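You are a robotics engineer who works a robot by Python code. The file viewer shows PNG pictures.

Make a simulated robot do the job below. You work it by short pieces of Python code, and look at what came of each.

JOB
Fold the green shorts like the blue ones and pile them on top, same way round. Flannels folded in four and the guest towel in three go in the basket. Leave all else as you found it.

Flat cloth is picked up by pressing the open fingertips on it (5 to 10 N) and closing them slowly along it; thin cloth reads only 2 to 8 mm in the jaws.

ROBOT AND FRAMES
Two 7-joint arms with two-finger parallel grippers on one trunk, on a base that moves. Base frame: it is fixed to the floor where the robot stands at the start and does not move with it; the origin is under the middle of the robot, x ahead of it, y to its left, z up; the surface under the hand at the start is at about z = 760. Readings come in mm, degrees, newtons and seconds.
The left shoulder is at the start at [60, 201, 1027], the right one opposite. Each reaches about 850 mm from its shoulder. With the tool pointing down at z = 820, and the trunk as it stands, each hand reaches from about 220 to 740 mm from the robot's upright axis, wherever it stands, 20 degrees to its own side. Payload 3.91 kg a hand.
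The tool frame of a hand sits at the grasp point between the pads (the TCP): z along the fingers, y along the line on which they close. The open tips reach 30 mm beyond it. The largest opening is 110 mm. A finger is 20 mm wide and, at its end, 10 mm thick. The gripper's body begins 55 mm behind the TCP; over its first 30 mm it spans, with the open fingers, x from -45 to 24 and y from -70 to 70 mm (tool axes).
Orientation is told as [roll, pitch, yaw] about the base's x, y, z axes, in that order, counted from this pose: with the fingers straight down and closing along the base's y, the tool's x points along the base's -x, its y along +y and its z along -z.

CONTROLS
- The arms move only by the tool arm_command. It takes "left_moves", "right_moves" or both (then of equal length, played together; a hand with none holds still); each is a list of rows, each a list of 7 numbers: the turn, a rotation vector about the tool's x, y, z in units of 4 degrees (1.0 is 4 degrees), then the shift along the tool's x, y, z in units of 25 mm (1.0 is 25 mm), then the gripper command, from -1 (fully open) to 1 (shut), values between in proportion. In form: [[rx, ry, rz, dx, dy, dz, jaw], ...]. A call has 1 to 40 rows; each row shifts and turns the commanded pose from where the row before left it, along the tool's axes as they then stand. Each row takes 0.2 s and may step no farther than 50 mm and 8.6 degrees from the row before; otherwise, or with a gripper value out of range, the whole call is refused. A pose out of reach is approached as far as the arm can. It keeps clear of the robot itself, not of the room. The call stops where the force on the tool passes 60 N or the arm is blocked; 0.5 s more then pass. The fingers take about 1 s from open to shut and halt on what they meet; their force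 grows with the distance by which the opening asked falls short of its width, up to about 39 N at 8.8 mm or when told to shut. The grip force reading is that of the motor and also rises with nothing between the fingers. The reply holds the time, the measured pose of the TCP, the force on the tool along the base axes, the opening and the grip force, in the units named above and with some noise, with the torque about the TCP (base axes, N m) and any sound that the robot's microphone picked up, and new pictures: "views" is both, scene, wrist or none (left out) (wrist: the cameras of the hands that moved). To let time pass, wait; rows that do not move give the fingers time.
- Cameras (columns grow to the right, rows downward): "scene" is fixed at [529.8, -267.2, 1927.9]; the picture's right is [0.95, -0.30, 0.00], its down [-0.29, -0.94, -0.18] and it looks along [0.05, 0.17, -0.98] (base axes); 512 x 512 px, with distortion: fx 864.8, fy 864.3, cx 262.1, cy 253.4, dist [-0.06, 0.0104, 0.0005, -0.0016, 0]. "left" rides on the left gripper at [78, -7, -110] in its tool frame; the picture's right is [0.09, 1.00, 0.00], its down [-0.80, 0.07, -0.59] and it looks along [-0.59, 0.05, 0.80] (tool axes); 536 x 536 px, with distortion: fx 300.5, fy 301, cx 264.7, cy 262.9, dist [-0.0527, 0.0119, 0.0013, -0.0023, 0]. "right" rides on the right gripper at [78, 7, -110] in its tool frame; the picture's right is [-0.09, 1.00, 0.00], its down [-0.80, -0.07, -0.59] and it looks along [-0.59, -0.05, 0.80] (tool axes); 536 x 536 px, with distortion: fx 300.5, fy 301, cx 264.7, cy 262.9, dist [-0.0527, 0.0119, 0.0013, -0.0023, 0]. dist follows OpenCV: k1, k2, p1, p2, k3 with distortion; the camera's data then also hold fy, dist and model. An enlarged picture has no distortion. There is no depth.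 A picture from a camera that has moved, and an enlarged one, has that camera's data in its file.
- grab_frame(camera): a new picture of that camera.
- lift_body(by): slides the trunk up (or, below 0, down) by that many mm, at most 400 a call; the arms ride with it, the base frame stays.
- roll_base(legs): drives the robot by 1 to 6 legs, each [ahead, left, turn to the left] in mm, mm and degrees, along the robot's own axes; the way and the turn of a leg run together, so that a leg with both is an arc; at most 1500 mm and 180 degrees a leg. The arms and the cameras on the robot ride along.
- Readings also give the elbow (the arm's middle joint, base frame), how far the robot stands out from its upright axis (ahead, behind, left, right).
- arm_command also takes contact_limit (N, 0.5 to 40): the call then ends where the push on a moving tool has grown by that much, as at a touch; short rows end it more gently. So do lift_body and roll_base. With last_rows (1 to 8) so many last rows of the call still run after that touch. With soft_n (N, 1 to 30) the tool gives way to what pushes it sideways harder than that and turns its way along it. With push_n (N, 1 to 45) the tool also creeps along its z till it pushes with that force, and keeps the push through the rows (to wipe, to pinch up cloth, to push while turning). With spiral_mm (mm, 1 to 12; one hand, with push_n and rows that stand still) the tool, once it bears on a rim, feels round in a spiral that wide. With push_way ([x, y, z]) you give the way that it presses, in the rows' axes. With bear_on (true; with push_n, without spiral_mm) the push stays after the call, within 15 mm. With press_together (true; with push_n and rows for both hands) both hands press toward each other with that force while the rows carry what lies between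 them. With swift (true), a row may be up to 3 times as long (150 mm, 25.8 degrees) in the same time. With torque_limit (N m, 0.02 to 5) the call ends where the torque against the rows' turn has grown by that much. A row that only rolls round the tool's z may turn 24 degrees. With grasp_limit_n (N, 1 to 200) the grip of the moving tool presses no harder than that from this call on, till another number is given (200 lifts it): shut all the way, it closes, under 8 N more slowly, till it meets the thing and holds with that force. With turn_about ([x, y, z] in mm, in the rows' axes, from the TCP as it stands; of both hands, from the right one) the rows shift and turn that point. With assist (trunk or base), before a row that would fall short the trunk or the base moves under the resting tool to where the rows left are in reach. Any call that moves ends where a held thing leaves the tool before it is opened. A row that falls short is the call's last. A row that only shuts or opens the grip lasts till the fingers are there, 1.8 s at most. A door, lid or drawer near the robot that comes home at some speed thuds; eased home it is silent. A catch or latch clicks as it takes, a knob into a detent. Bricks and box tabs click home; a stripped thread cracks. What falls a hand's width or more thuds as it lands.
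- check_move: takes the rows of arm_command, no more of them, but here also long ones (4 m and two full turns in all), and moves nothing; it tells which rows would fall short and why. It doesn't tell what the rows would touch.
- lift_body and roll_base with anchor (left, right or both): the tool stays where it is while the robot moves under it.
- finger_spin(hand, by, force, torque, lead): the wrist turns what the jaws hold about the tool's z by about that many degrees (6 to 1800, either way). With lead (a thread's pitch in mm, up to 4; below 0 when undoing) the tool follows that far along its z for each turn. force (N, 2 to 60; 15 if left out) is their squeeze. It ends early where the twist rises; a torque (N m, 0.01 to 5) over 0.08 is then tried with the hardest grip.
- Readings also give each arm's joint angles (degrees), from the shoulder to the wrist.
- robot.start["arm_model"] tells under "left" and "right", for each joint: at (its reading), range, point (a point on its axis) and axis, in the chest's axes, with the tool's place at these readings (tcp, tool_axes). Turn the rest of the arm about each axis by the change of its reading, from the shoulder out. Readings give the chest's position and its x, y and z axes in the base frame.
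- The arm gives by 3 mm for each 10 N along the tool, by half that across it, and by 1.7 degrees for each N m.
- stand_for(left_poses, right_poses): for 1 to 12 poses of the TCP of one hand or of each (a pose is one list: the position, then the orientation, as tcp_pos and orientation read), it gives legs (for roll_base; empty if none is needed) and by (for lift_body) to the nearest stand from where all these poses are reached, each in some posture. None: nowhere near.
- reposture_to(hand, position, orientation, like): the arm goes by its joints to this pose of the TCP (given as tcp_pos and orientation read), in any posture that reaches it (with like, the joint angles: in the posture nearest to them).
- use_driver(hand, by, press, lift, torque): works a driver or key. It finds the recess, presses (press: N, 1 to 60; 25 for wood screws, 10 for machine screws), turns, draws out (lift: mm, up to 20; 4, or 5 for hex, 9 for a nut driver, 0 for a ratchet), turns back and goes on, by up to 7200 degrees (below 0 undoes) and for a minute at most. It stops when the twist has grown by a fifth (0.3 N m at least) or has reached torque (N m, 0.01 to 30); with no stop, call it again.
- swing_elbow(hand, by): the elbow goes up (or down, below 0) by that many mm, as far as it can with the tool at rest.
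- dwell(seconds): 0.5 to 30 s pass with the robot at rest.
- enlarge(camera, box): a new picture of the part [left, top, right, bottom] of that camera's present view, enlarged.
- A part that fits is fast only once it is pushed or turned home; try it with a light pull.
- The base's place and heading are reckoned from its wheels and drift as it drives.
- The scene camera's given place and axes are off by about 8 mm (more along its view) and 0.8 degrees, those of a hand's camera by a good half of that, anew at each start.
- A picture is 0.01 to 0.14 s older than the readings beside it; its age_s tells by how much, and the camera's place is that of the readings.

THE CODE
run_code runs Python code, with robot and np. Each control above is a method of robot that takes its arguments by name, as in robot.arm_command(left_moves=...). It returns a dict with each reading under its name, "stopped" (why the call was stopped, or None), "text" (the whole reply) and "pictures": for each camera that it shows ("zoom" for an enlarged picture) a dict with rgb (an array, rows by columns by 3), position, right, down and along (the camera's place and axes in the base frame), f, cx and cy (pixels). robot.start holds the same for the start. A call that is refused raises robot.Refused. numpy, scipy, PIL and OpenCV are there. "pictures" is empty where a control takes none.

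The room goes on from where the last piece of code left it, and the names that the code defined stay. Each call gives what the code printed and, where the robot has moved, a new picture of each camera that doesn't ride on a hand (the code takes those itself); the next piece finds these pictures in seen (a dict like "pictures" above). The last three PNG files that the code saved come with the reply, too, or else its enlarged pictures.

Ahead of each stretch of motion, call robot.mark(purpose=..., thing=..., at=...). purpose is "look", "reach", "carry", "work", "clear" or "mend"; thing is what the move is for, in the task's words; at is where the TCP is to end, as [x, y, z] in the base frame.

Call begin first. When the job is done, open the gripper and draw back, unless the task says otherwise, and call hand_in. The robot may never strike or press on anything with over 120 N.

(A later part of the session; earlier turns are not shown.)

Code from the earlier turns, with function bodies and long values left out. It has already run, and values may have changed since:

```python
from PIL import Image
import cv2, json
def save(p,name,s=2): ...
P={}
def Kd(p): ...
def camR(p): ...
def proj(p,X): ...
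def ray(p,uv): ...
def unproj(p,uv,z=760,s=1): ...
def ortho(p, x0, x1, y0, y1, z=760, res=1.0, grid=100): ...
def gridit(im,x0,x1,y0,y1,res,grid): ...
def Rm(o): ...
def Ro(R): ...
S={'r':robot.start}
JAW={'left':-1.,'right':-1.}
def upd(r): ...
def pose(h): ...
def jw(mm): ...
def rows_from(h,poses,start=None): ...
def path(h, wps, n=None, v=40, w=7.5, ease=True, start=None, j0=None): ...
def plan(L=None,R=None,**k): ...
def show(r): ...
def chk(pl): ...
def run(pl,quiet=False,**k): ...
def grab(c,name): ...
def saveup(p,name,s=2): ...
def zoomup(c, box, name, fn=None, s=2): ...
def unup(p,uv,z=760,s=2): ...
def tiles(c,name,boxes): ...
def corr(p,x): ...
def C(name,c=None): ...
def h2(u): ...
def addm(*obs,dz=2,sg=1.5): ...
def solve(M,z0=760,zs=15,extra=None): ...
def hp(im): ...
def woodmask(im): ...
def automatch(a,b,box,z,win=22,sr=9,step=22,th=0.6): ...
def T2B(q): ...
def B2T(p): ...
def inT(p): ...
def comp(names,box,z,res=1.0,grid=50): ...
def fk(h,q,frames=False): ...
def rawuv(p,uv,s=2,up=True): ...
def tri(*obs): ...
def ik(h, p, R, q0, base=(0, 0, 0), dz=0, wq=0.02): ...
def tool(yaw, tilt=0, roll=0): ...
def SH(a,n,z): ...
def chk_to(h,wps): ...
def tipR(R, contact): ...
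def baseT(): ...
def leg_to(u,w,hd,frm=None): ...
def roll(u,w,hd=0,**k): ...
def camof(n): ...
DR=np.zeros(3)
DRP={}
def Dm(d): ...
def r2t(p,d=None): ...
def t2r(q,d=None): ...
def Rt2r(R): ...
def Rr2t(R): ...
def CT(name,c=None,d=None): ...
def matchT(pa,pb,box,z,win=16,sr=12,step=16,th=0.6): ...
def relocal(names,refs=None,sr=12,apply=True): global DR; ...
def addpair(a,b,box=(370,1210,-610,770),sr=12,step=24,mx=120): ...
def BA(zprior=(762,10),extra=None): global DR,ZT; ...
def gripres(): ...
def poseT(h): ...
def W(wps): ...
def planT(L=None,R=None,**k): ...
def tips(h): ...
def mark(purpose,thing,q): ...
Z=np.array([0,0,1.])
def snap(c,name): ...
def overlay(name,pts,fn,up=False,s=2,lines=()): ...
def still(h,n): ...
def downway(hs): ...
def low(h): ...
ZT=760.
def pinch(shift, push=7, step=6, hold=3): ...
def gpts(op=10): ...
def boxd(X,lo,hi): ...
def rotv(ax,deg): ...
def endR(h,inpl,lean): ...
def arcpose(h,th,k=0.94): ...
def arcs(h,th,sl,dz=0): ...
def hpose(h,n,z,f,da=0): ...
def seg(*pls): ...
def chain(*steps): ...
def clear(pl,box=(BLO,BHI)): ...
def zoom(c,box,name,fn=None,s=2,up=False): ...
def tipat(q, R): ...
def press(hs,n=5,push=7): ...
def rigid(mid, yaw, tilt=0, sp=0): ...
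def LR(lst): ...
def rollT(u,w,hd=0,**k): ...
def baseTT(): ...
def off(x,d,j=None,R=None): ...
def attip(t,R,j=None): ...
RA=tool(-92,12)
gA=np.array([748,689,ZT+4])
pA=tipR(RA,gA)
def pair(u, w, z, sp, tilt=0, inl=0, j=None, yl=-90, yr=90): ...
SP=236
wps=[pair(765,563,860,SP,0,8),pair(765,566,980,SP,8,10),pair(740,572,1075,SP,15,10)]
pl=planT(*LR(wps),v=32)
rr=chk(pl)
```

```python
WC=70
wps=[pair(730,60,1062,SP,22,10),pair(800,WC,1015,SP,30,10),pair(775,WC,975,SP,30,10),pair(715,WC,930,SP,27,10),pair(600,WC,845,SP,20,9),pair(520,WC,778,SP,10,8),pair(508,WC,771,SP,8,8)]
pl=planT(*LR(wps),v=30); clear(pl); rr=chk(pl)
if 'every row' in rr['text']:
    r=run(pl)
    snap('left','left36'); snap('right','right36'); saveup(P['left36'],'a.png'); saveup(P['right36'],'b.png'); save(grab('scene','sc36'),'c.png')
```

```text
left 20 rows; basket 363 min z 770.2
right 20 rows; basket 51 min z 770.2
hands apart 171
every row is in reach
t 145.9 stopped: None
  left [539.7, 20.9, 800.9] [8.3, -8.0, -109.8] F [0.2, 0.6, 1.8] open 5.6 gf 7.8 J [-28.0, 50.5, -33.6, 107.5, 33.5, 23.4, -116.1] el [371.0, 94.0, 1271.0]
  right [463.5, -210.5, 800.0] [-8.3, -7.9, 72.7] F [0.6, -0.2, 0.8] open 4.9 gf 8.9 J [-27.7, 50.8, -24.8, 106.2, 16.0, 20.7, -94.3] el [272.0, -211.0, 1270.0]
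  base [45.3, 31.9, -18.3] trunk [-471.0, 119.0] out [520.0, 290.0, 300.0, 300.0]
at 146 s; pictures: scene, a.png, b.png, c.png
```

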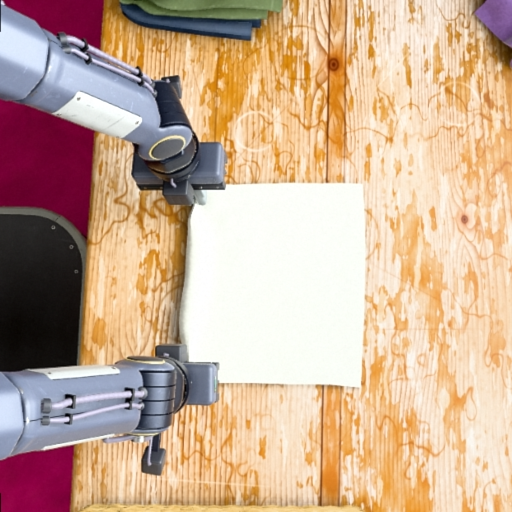

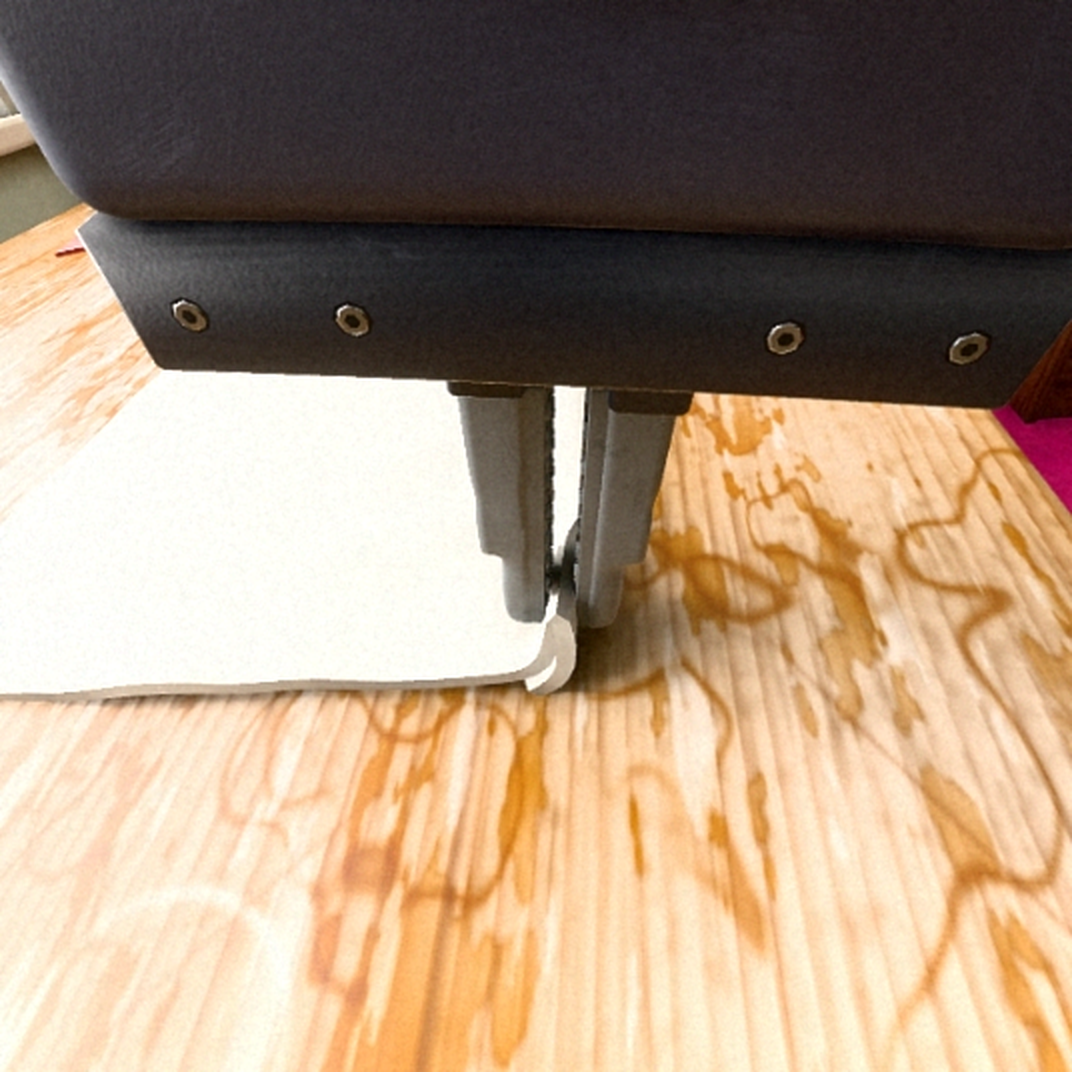

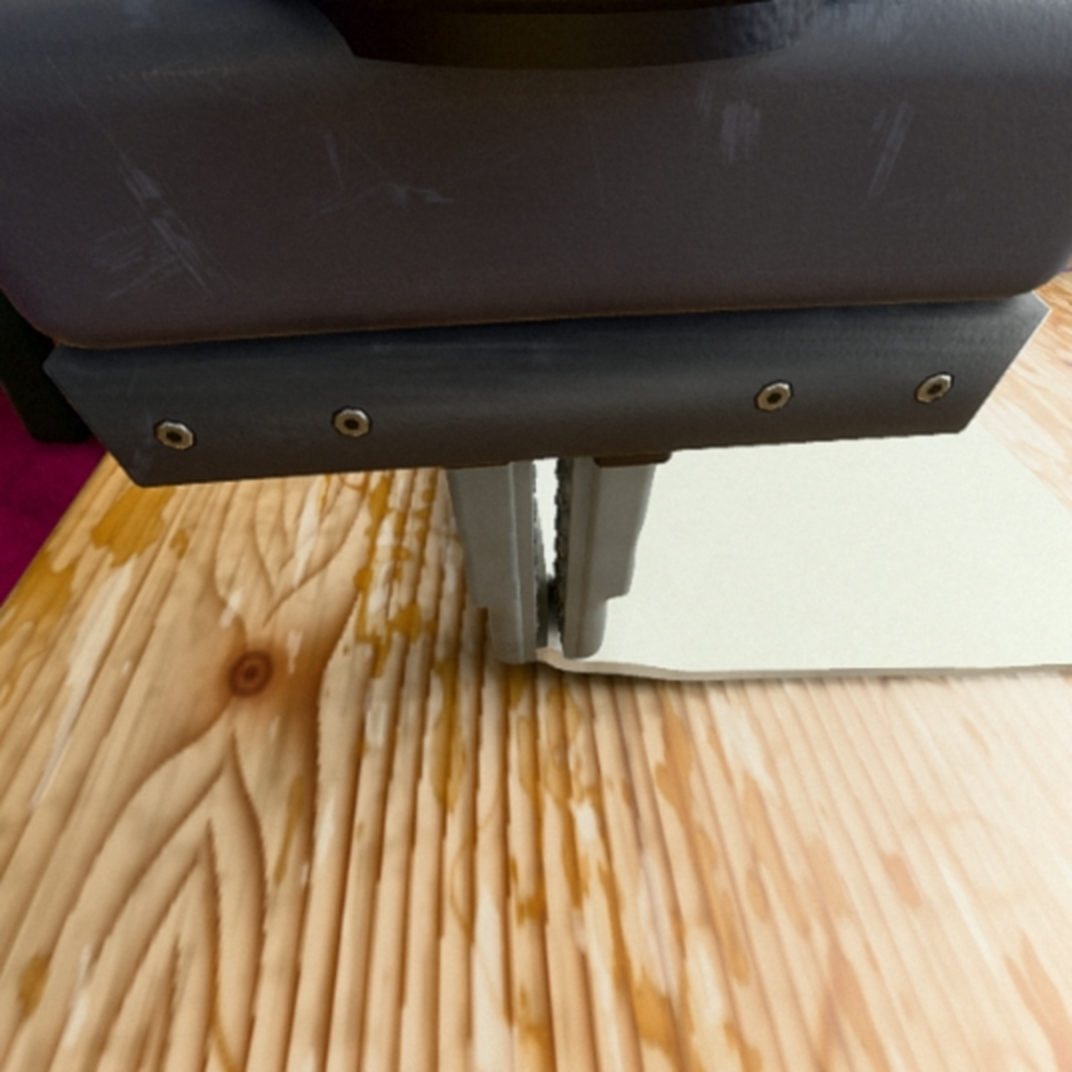

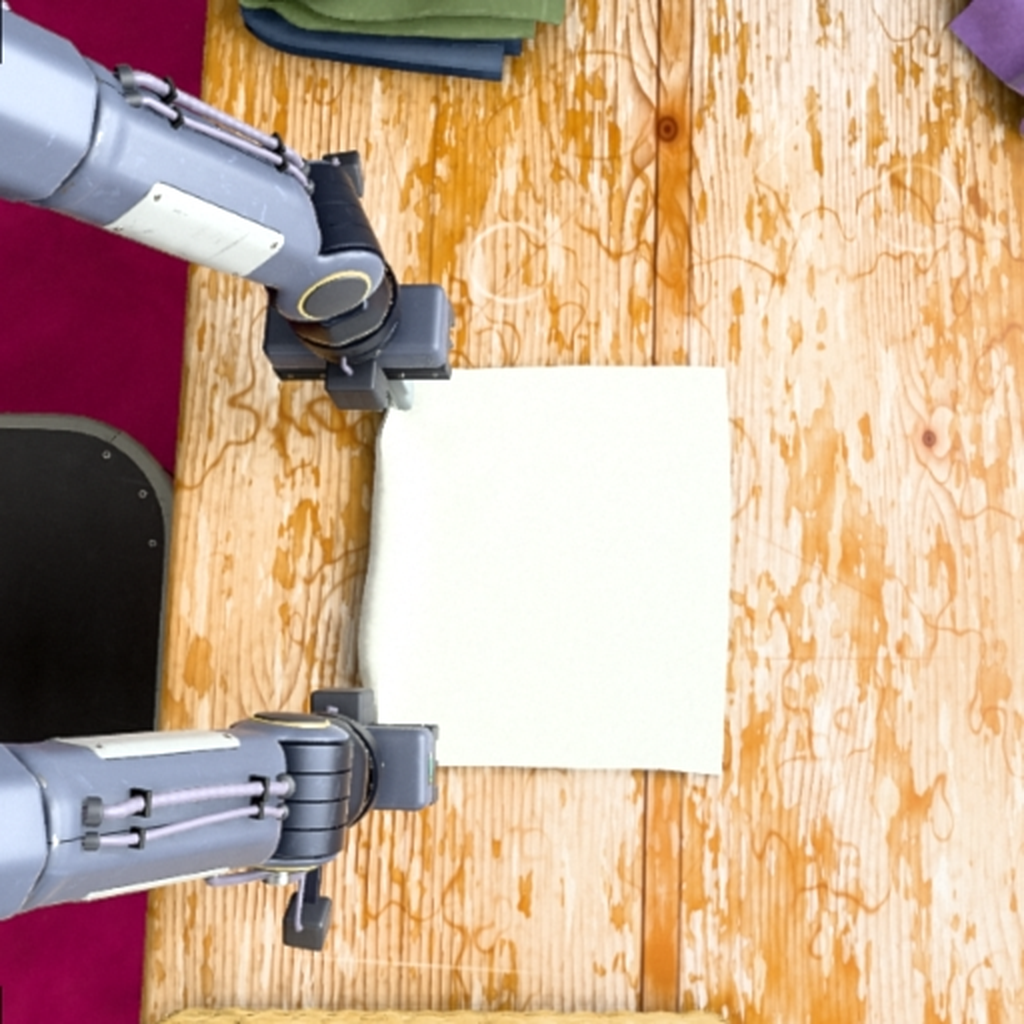

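```python
pl=chain((*LR([pair(510,WC,790,SP,0,8,1)]),dict(n=2,ease=False)),
         (*LR([pair(498,WC,793,SP,-4,8,jw(52))]),dict(n=4,ease=False)),
         (*LR([pair(500,WC,825,SP,-2,8,jw(52)),pair(570,WC,860,SP,0,8,jw(52))]),dict(v=25)))
clear(pl)
mark('clear','cream flannel',[570,190,890]); r=run(pl)
snap('left','left37'); snap('right','right37'); saveup(P['left37'],'a.png'); saveup(P['right37'],'b.png'); save(grab('scene','sc37'),'c.png')
```

```text
left 12 rows; basket 363 min z 780.5
right 12 rows; basket 60 min z 780.1
hands apart 170
t 148.8 stopped: None
  left [604.1, -0.2, 888.9] [-0.5, -7.7, -108.2] F [0.1, 0.1, 0.0] open 51.9 gf 0.1 J [-32.1, 52.5, -43.5, 83.6, 25.1, 56.5, -102.7] el [361.0, 74.0, 1269.0]
  right [525.9, -232.6, 889.5] [0.5, -8.1, 71.4] F [0.5, 0.0, -0.3] open 52.2 gf 0.0 J [-29.1, 50.4, -30.1, 82.8, 13.6, 53.9, -89.7] el [269.0, -206.0, 1273.0]
  base [45.3, 31.9, -18.3] trunk [-471.0, 119.0] out [600.0, 290.0, 300.0, 300.0]
at 149 s; pictures: scene, a.png, b.png, c.png
```

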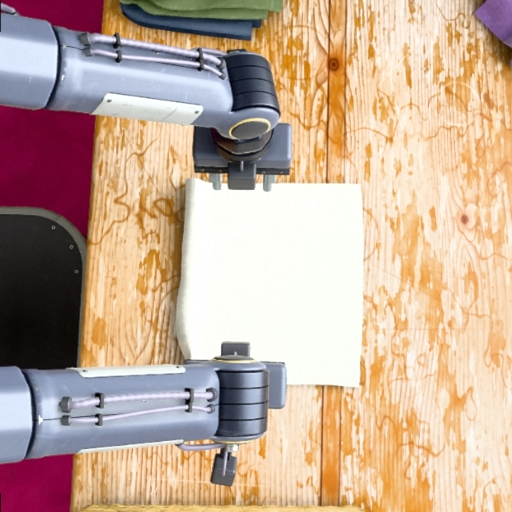

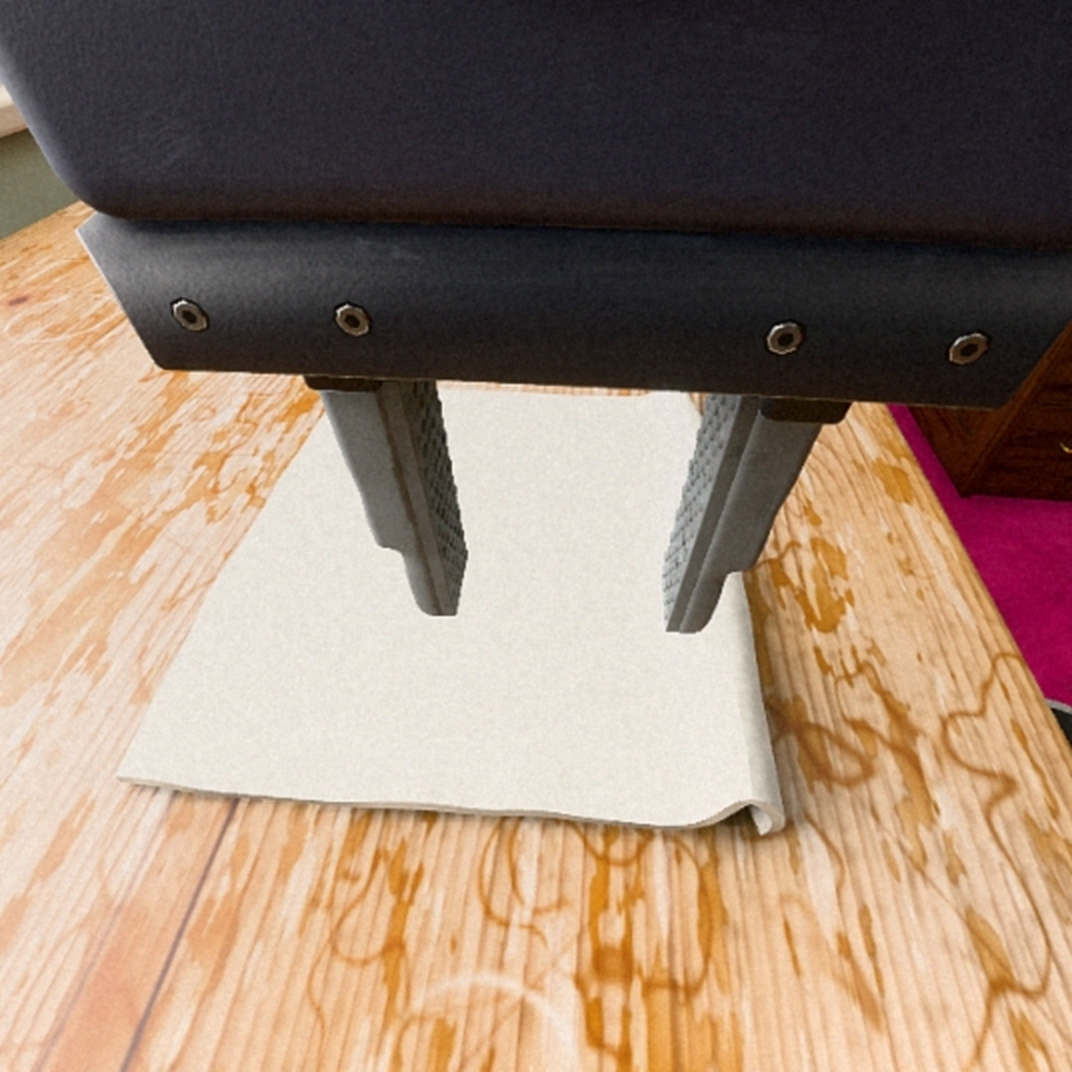

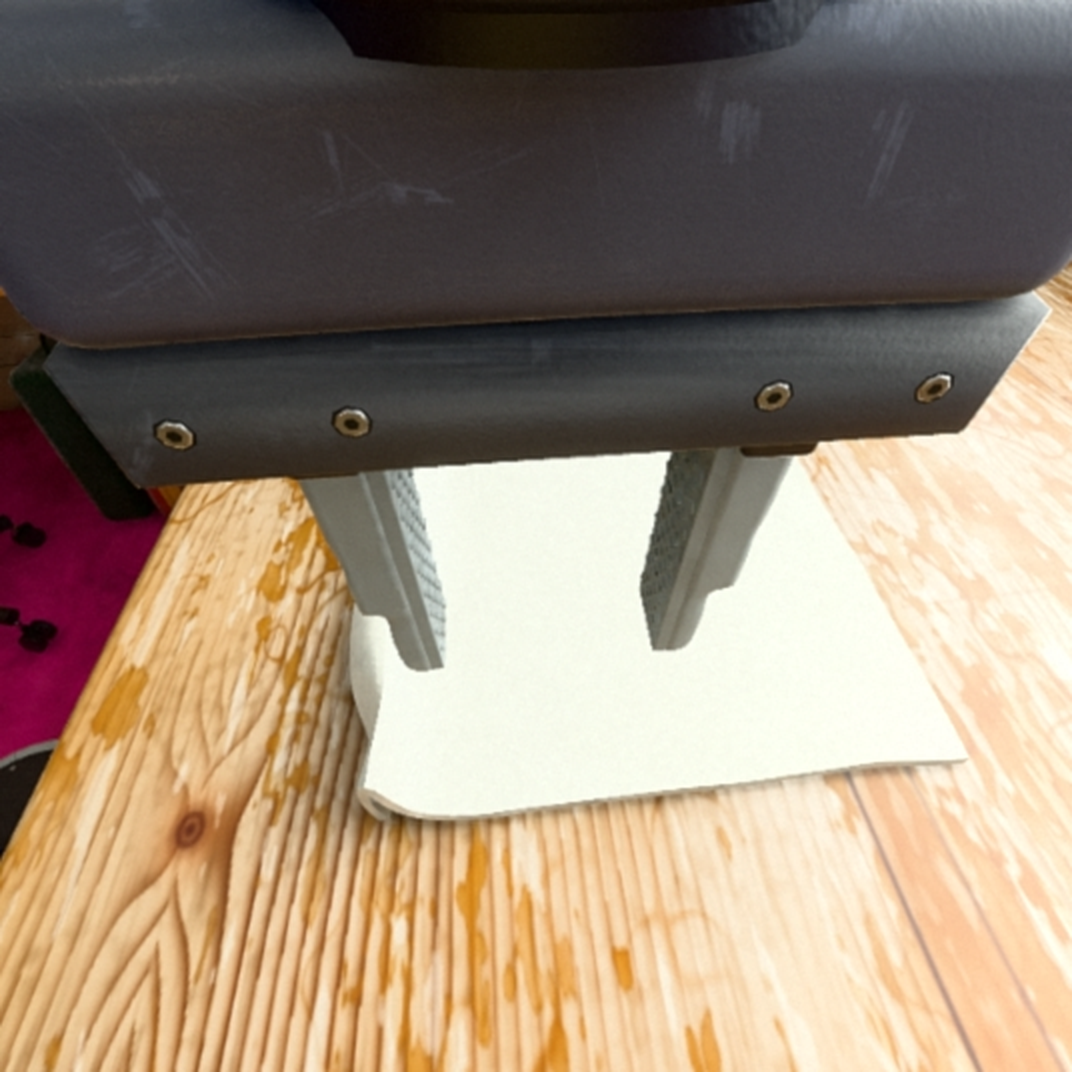

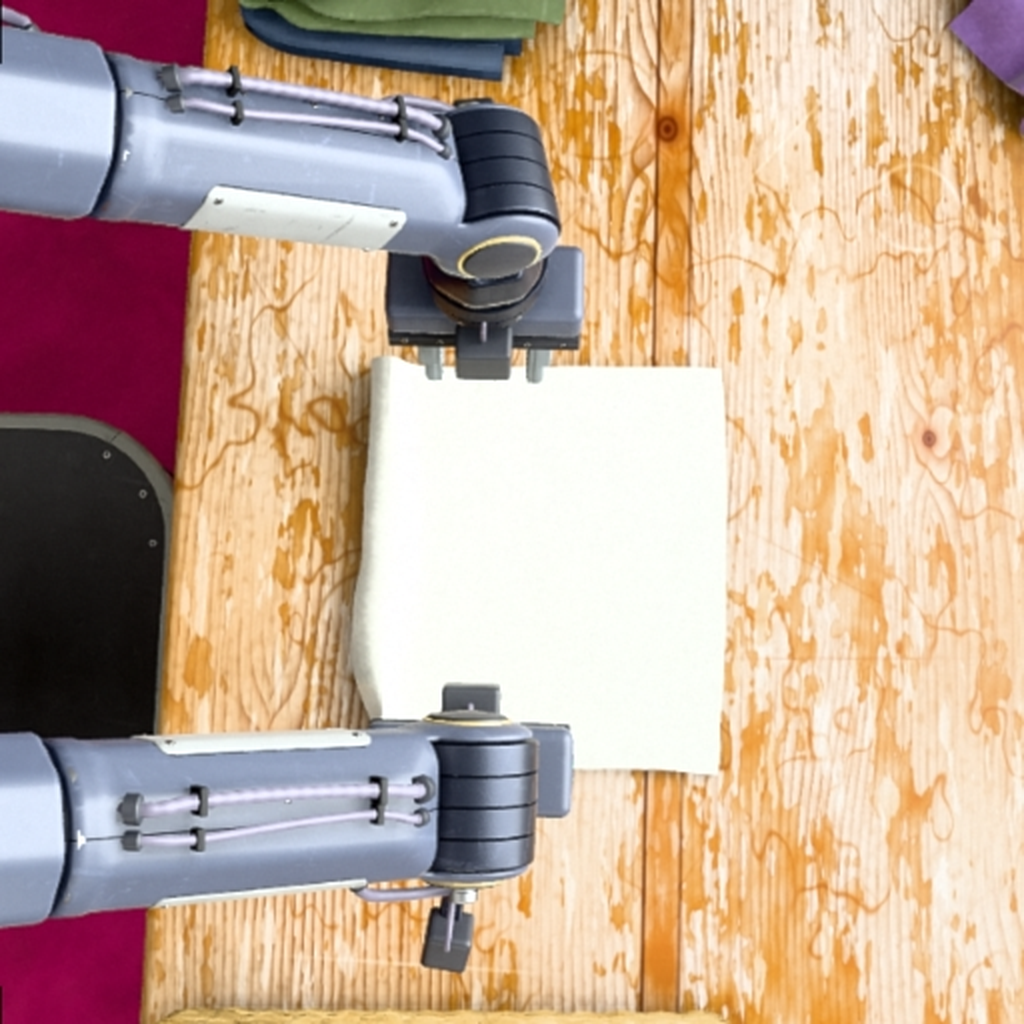

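```python
def side(name,w,u0,u1,z0,z1,res=0.15,grid=10):
    p=CT(name); us=np.arange(u0,u1,res); zs=np.arange(z1,z0,-res); U,Zz=np.meshgrid(us,zs)
    uv=np.nan_to_num(proj(p,np.c_[U.ravel(),np.full(U.size,w),Zz.ravel()]),nan=-10).astype(np.float32)
    im=cv2.remap(p['rgb'],uv[:,0].reshape(U.shape),uv[:,1].reshape(U.shape),cv2.INTER_CUBIC)
    for u in np.arange(np.ceil(u0/grid)*grid,u1,grid):
        c=int((u-u0)/res); cv2.line(im,(c,0),(c,8),(0,0,255),1); cv2.putText(im,str(int(u)),(c-12,20),0,0.4,(0,0,255),1)
    for z in np.arange(np.ceil(z0/grid)*grid,z1,grid):
        c=int((z1-z)/res); cv2.line(im,(0,c),(im.shape[1],c),(0,120,255),1); cv2.putText(im,str(int(z)),(2,c-2),0,0.4,(0,0,255),1)
    return im
s=CT('sc37'); pts=unproj(s,[[721,367],[719,774],[450,366],[580,768],[371,420],[352,640]],765,s=2); print(pts)
print(unup(CT('left37'),[[117,775],[690,826]],765),unup(CT('right37'),[[967,758],[440,817]],765))
zoomup('left',[660,740,840,920],'zl37'); zoomup('right',[310,720,490,900],'zr37'); DRP['zl37']=DRP['zr37']=DR.copy()
wl=unup(CT('left37'),[[690,826]],765)[0,1]; wr=unup(CT('right37'),[[440,817]],765)[0,1]
Image.fromarray(np.vstack([side('zl37',wl,460,560,750,800,0.1),side('zr37',wr,460,560,750,800,0.1)])).save('a.png')
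```

```text
[[733.9 217.8 765. ]
 [734.6 -59.8 765. ]
 [547.3 212.9 765. ]
 [642.4 -58.2 765. ]
 [494.7 173.3 765. ]
 [488.3  22.5 765. ]]
[[728.9 216.  765. ]
 [519.2 212.  765. ]] [[731.5 -58.8 765. ]
 [529.3 -59.6 765. ]]
at 149 s; pictures: a.png
```

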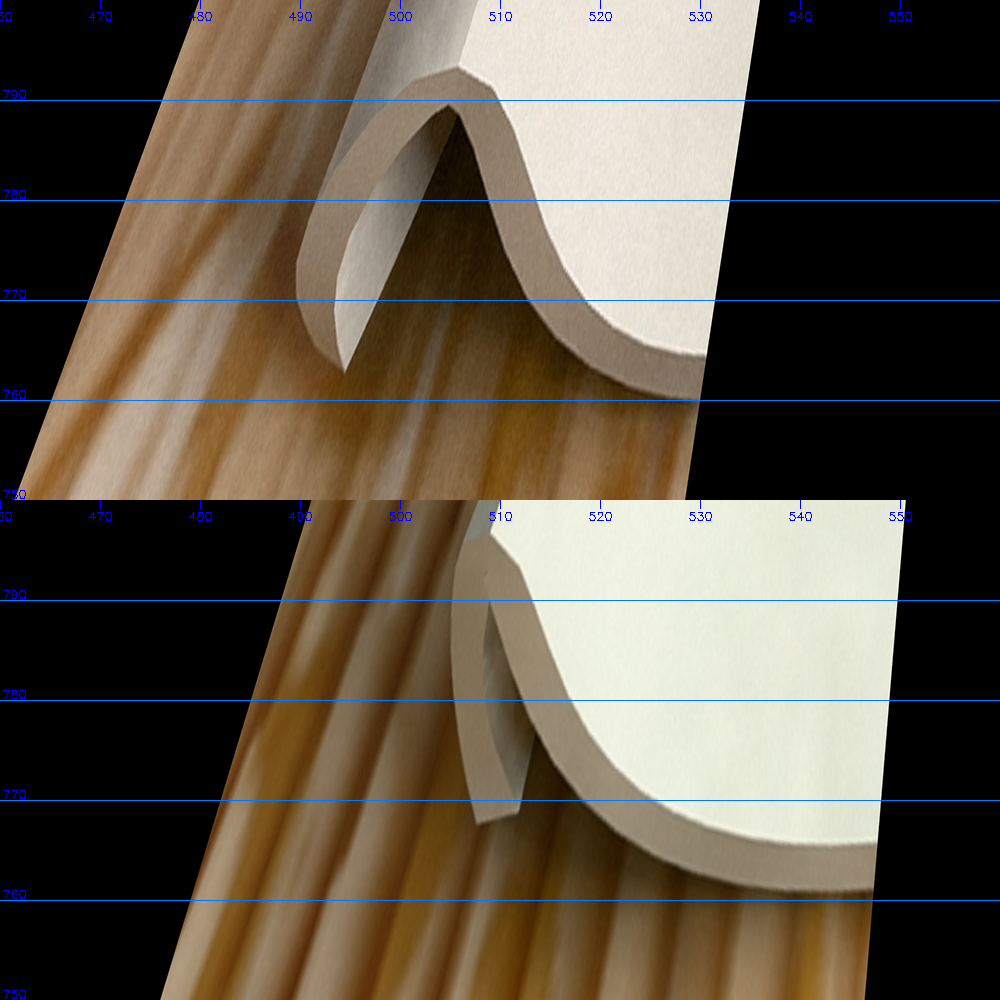

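```python
upd(robot.dwell(seconds=6))
zoomup('left',[660,740,840,920],'zl38'); zoomup('right',[310,720,490,900],'zr38','b.png',1.5)
Image.fromarray(np.vstack([side('zl38',wl,460,560,750,800,0.1),side('zr38',wr,460,560,750,800,0.1)])).save('a.png')
zoom('scene',[120,170,320,370],'zs38','c.png')
```

```text
at 155 s; pictures: scene, b.png, a.png, c.png
```

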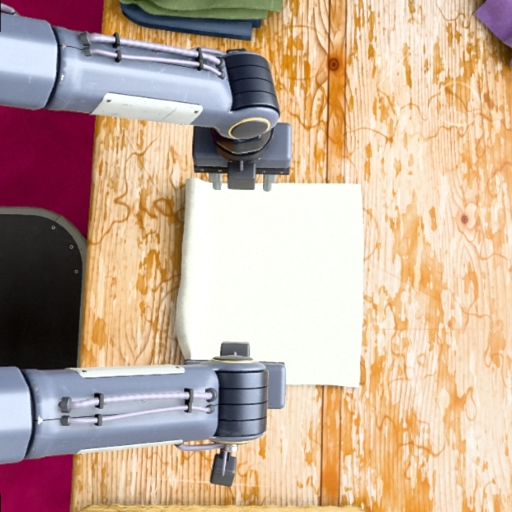

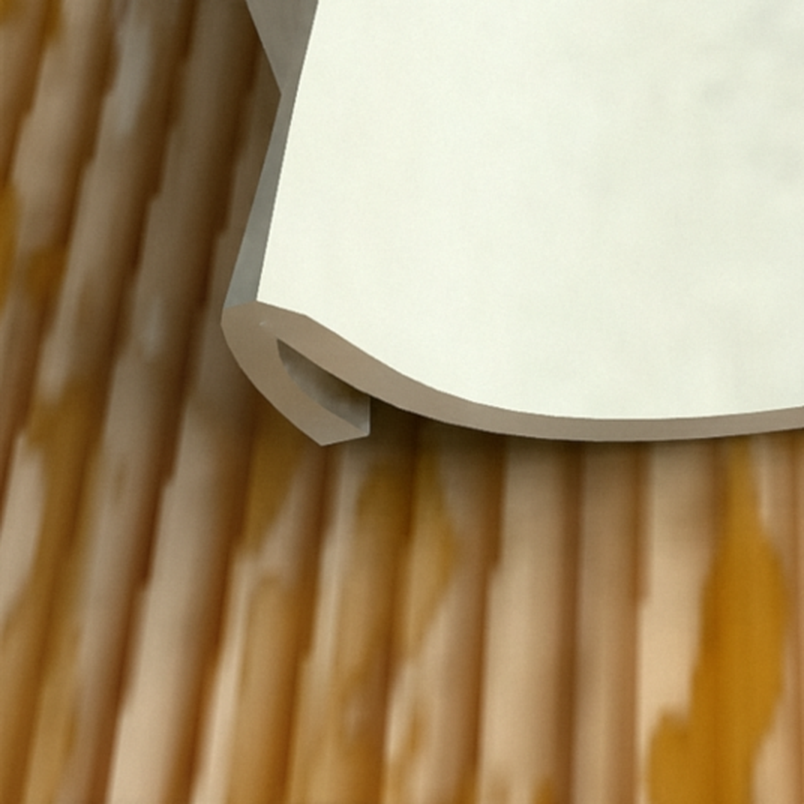

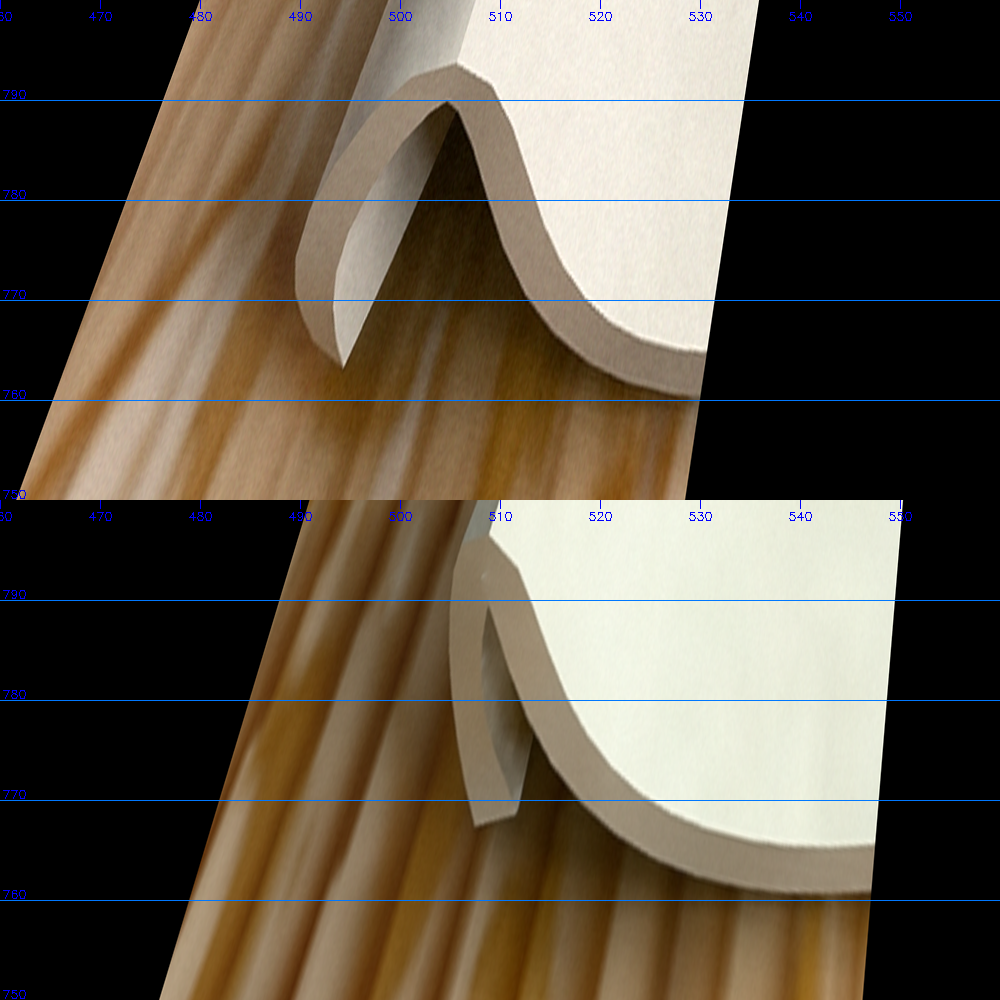

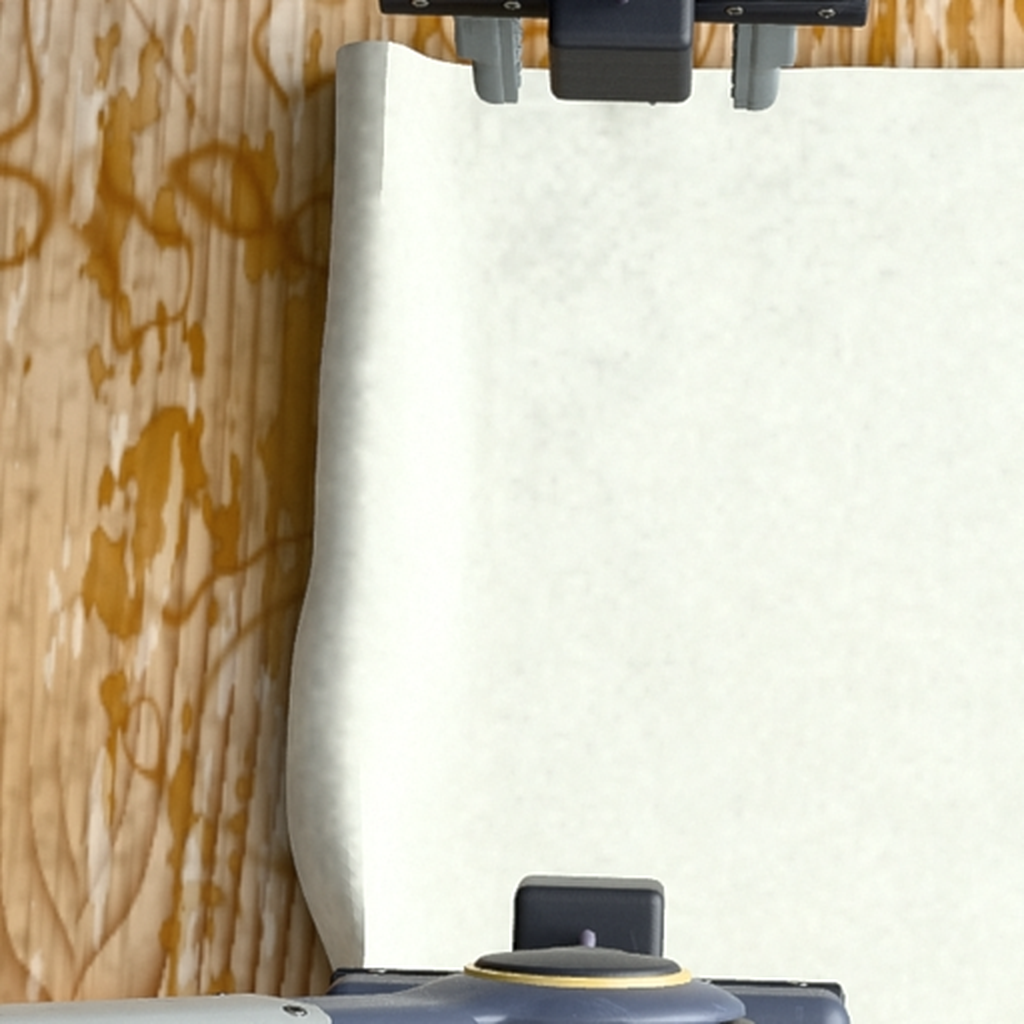

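```python
WC=75; c12=jw(12.5)
def pz(u,z,sp,inl=18,j=c12,w=None): return pair(u,WC if w is None else w,z+8*np.sin(np.radians(inl)),sp,0,inl,j)
pl=chain((*LR([pz(520,825,130,14,jw(20)),pz(503,797,80)]),dict(v=25)),(*LR([pz(506,777,80),pz(499,768,80),pz(495,766,82)]),dict(v=7,ease=False)))
clear(pl); rr=chk(pl)
if 'every row' in rr['text']:
    mark('mend','cream flannel: smooth the creased edge',[495,115,797]); r=run(pl)
    snap('left','left39'); snap('right','right39'); saveup(P['left39'],'a.png'); saveup(P['right39'],'b.png')
```

```text
left 12 rows; basket 307 min z 767.3
right 12 rows; basket 89 min z 767.3
hands apart 47
every row is in reach
t 157.6 stopped: None
  left [510.9, -39.9, 797.8] [0.3, -18.3, -108.7] F [0.4, 0.3, 0.9] open 11.9 gf 0.3 J [-27.1, 53.8, -28.3, 102.2, 39.2, 33.9, -115.0] el [381.0, 83.0, 1258.0]
  right [479.3, -134.9, 797.2] [-0.3, -17.9, 71.6] F [0.8, 0.0, 0.4] open 11.6 gf 0.1 J [-26.2, 54.8, -17.3, 99.7, 24.8, 29.3, -95.9] el [289.0, -210.0, 1252.0]
  base [45.3, 31.9, -18.3] trunk [-471.0, 119.0] out [520.0, 290.0, 300.0, 300.0]
at 158 s; pictures: scene, a.png, b.png
```

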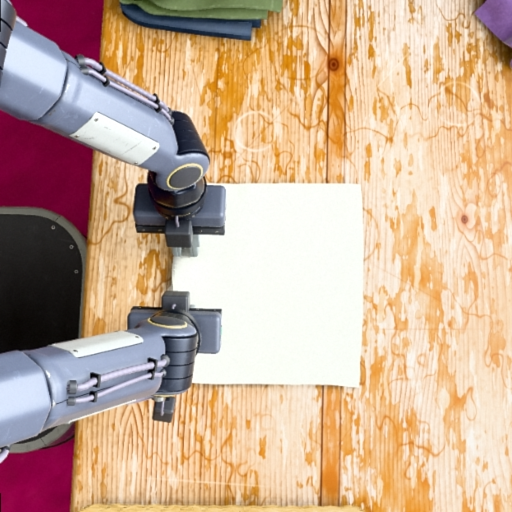

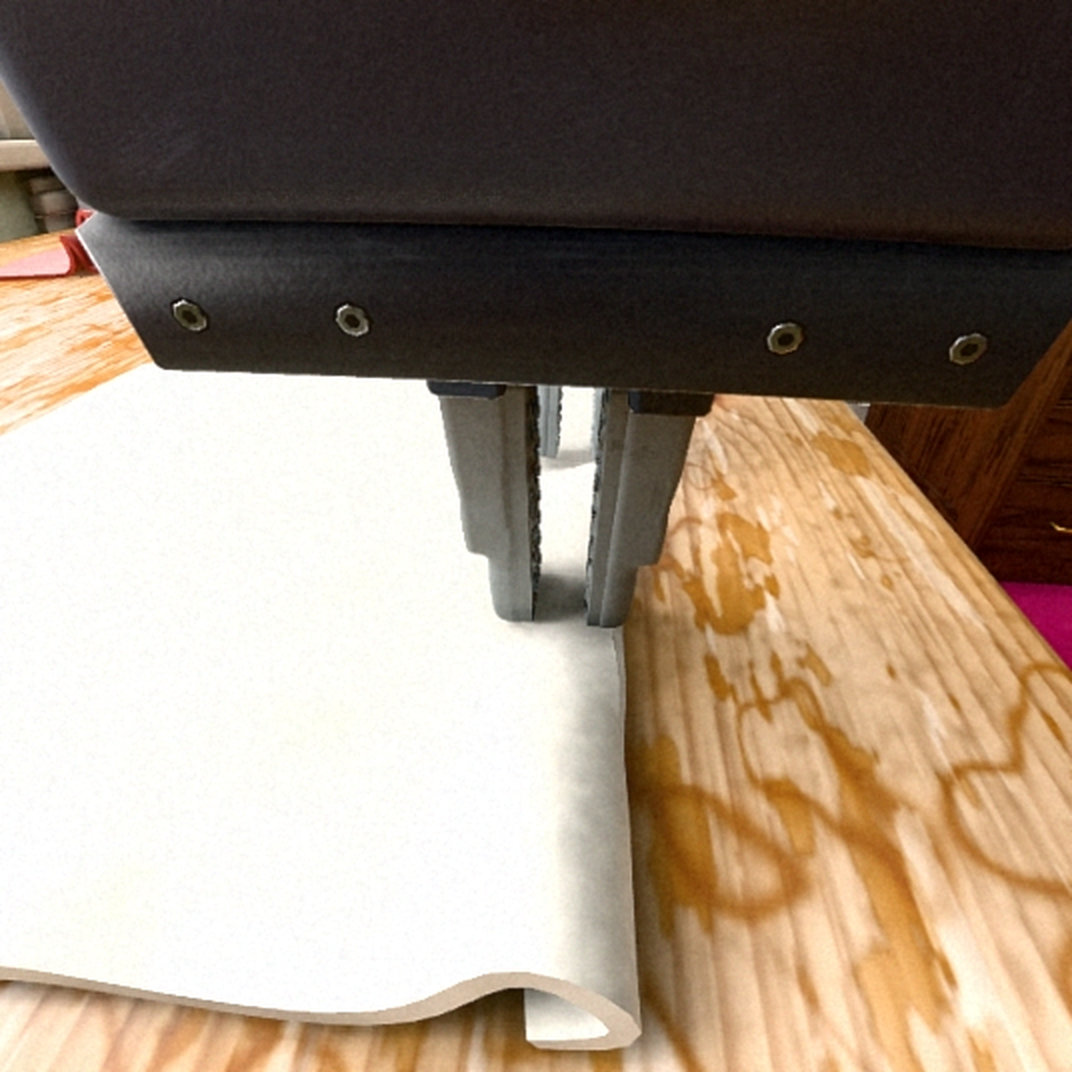

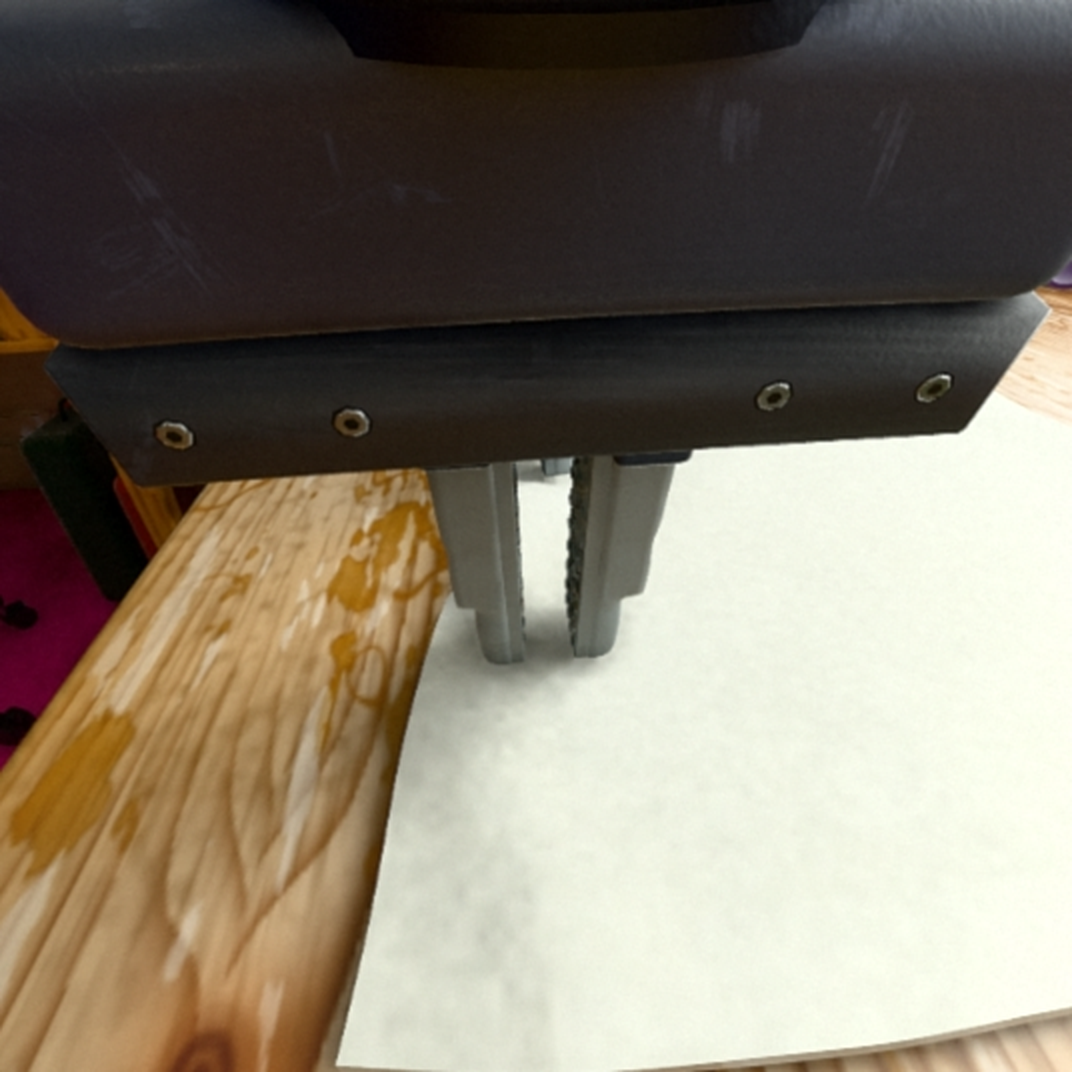

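```python
x=pair(505,WC+15,815,82,0,18,c12)
r=run(planT(L=[x['left']],v=16),quiet=True)
snap('left','left40'); snap('right','right40'); saveup(P['left40'],'a.png'); zoom('scene',[120,170,320,370],'zs40','c.png')
```

```text
at 159 s; pictures: scene, a.png, c.png
```

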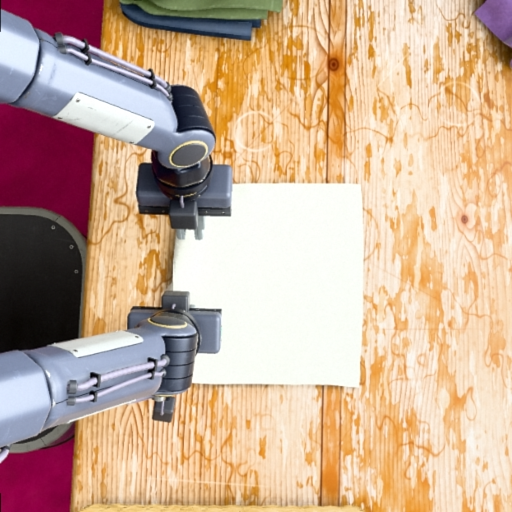

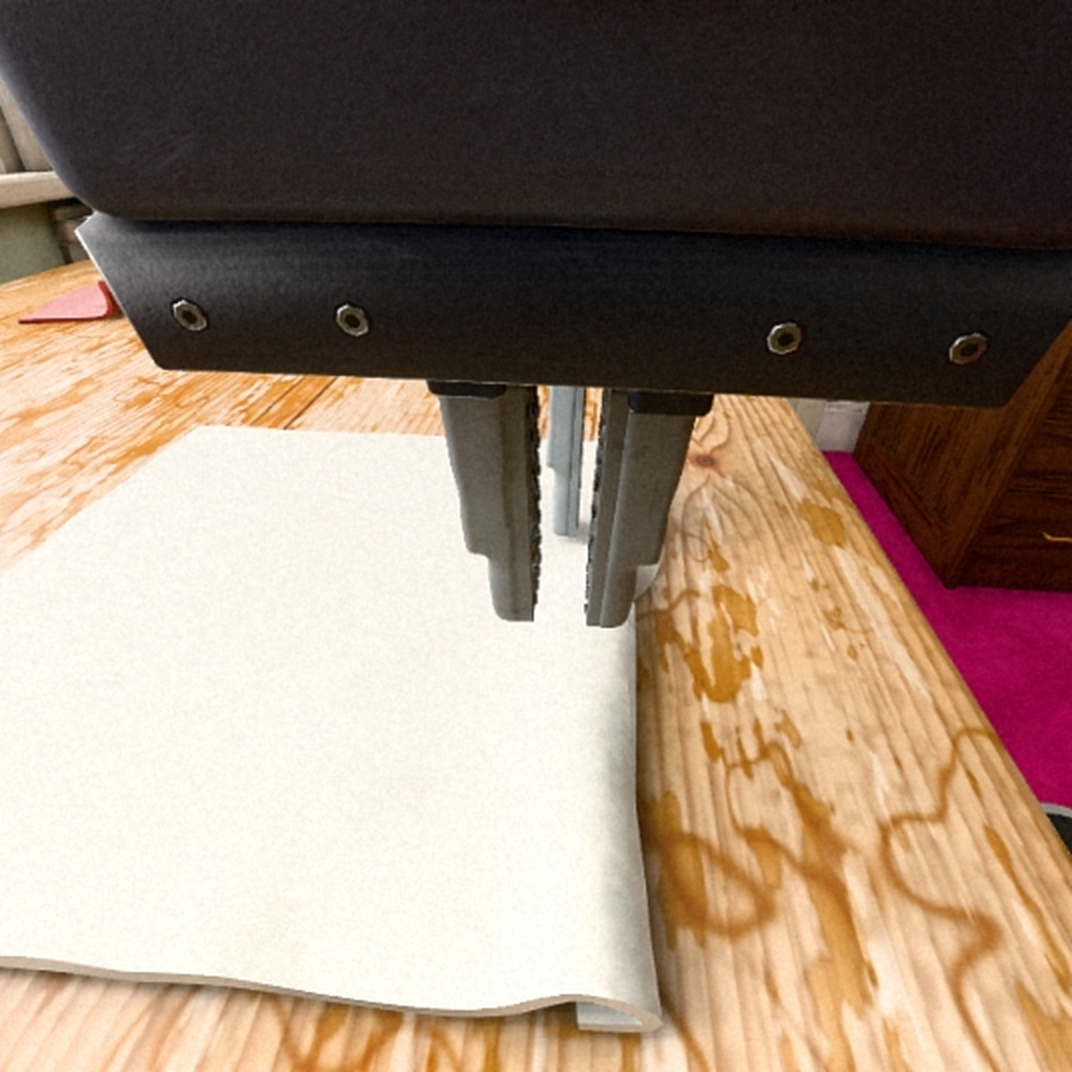

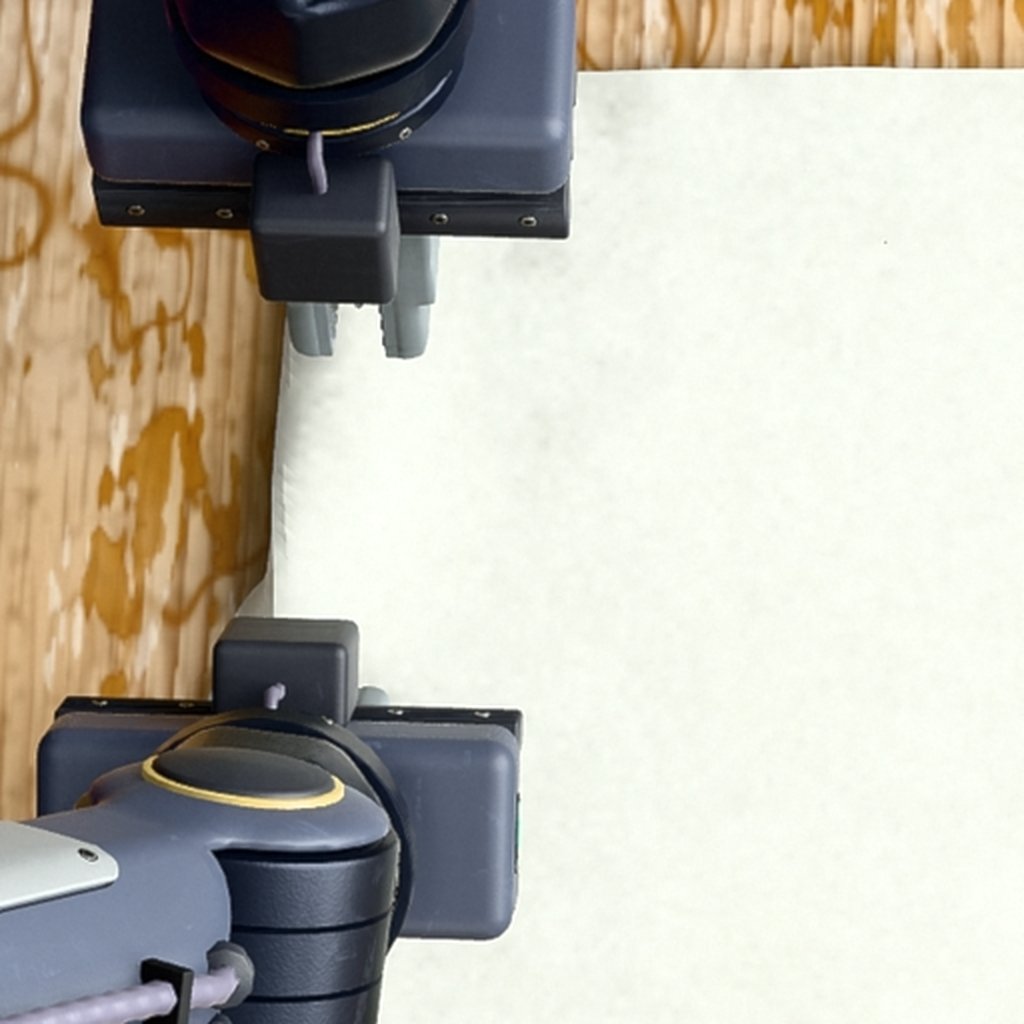

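```python
print(unup(CT('right39'),[[336,1065],[420,680]],765),unup(CT('left40'),[[662,1022],[578,1028]],764))
def pinch(shift,push=7,step=6.5,hold=3):
    rows={}; n=max(int(np.ceil(S['r'][h+'_opening']/step)) for h in shift)
    for h,s in shift.items():
        o=S['r'][h+'_opening']; d=poseT(h)[1].T@np.array(s,float)/n/25
        rows[h+'_moves']=[[0,0,0,*map(float,d),jw(o*(1-(i+1)/n))] for i in range(n)]+[[0,0,0,0,0,0,1.]]*hold; JAW[h]=1.
    r=upd(robot.arm_command(**rows,push_n=push,push_way=downway(list(shift)))); show(r); print({h:(tips(h),round(low(h),1)) for h in shift}); return r
WC=77.5; SP=222; UM=595.5
a=pair(540,WC,815,150,0,12,jw(35)); b=pair(UM,WC,800,SP,0,6,jw(48)); c=pair(UM,WC,770,SP,0,6,jw(48))
pl=planT(L=[b['left'],c['left']],R=[pair(497,75,790,82,0,18,c12)['right'],a['right'],b['right'],c['right']],v=25)
clear(pl); rr=chk(pl)
if 'every row' in rr['text']:
    mark('reach','cream flannel: middle line',c['left'][0]); run(pl,quiet=True); press(['left','right'],n=3)
    snap('left','left41'); snap('right','right41'); saveup(P['left41'],'a.png'); saveup(P['right41'],'b.png'); save(grab('scene','sc41'),'c.png')
    print(unproj(CT('sc41'),[[721,367],[719,774]],765,s=2))
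```

```text
[[455.8 -53.6 765. ]
 [463.2  22.1 765. ]] [[475.2 208.8 764. ]
 [492.8 211.3 764. ]]
left 9 rows; basket 331 min z 770.9
right 9 rows; basket 70 min z 770.9
hands apart 78
every row is in reach
t 162.3 stopped: None
  left [627.2, -8.1, 794.0] [-0.2, -6.3, -108.6] F [-1.0, 0.8, 6.3] open 47.8 gf 0.0 J [-24.7, 65.0, -39.0, 77.5, 28.5, 48.8, -104.9] el [407.0, 50.0, 1206.0]
  right [554.3, -225.6, 794.5] [0.1, -6.4, 71.4] F [-1.1, -0.8, 8.3] open 48.5 gf 0.0 J [-24.5, 64.3, -27.4, 75.9, 15.4, 46.4, -89.5] el [323.0, -199.0, 1209.0]
  base [45.3, 31.9, -18.3] trunk [-471.0, 119.0] out [620.0, 290.0, 290.0, 290.0]
{'left': (array([595.3, 189. , 764.2]), np.float64(763.3)), 'right': (array([595.4, -33.8, 764.7]), np.float64(763.8))}
[[733.9 217.8 765. ]
 [734.6 -59.8 765. ]]
at 162 s; pictures: scene, a.png, b.png, c.png
```

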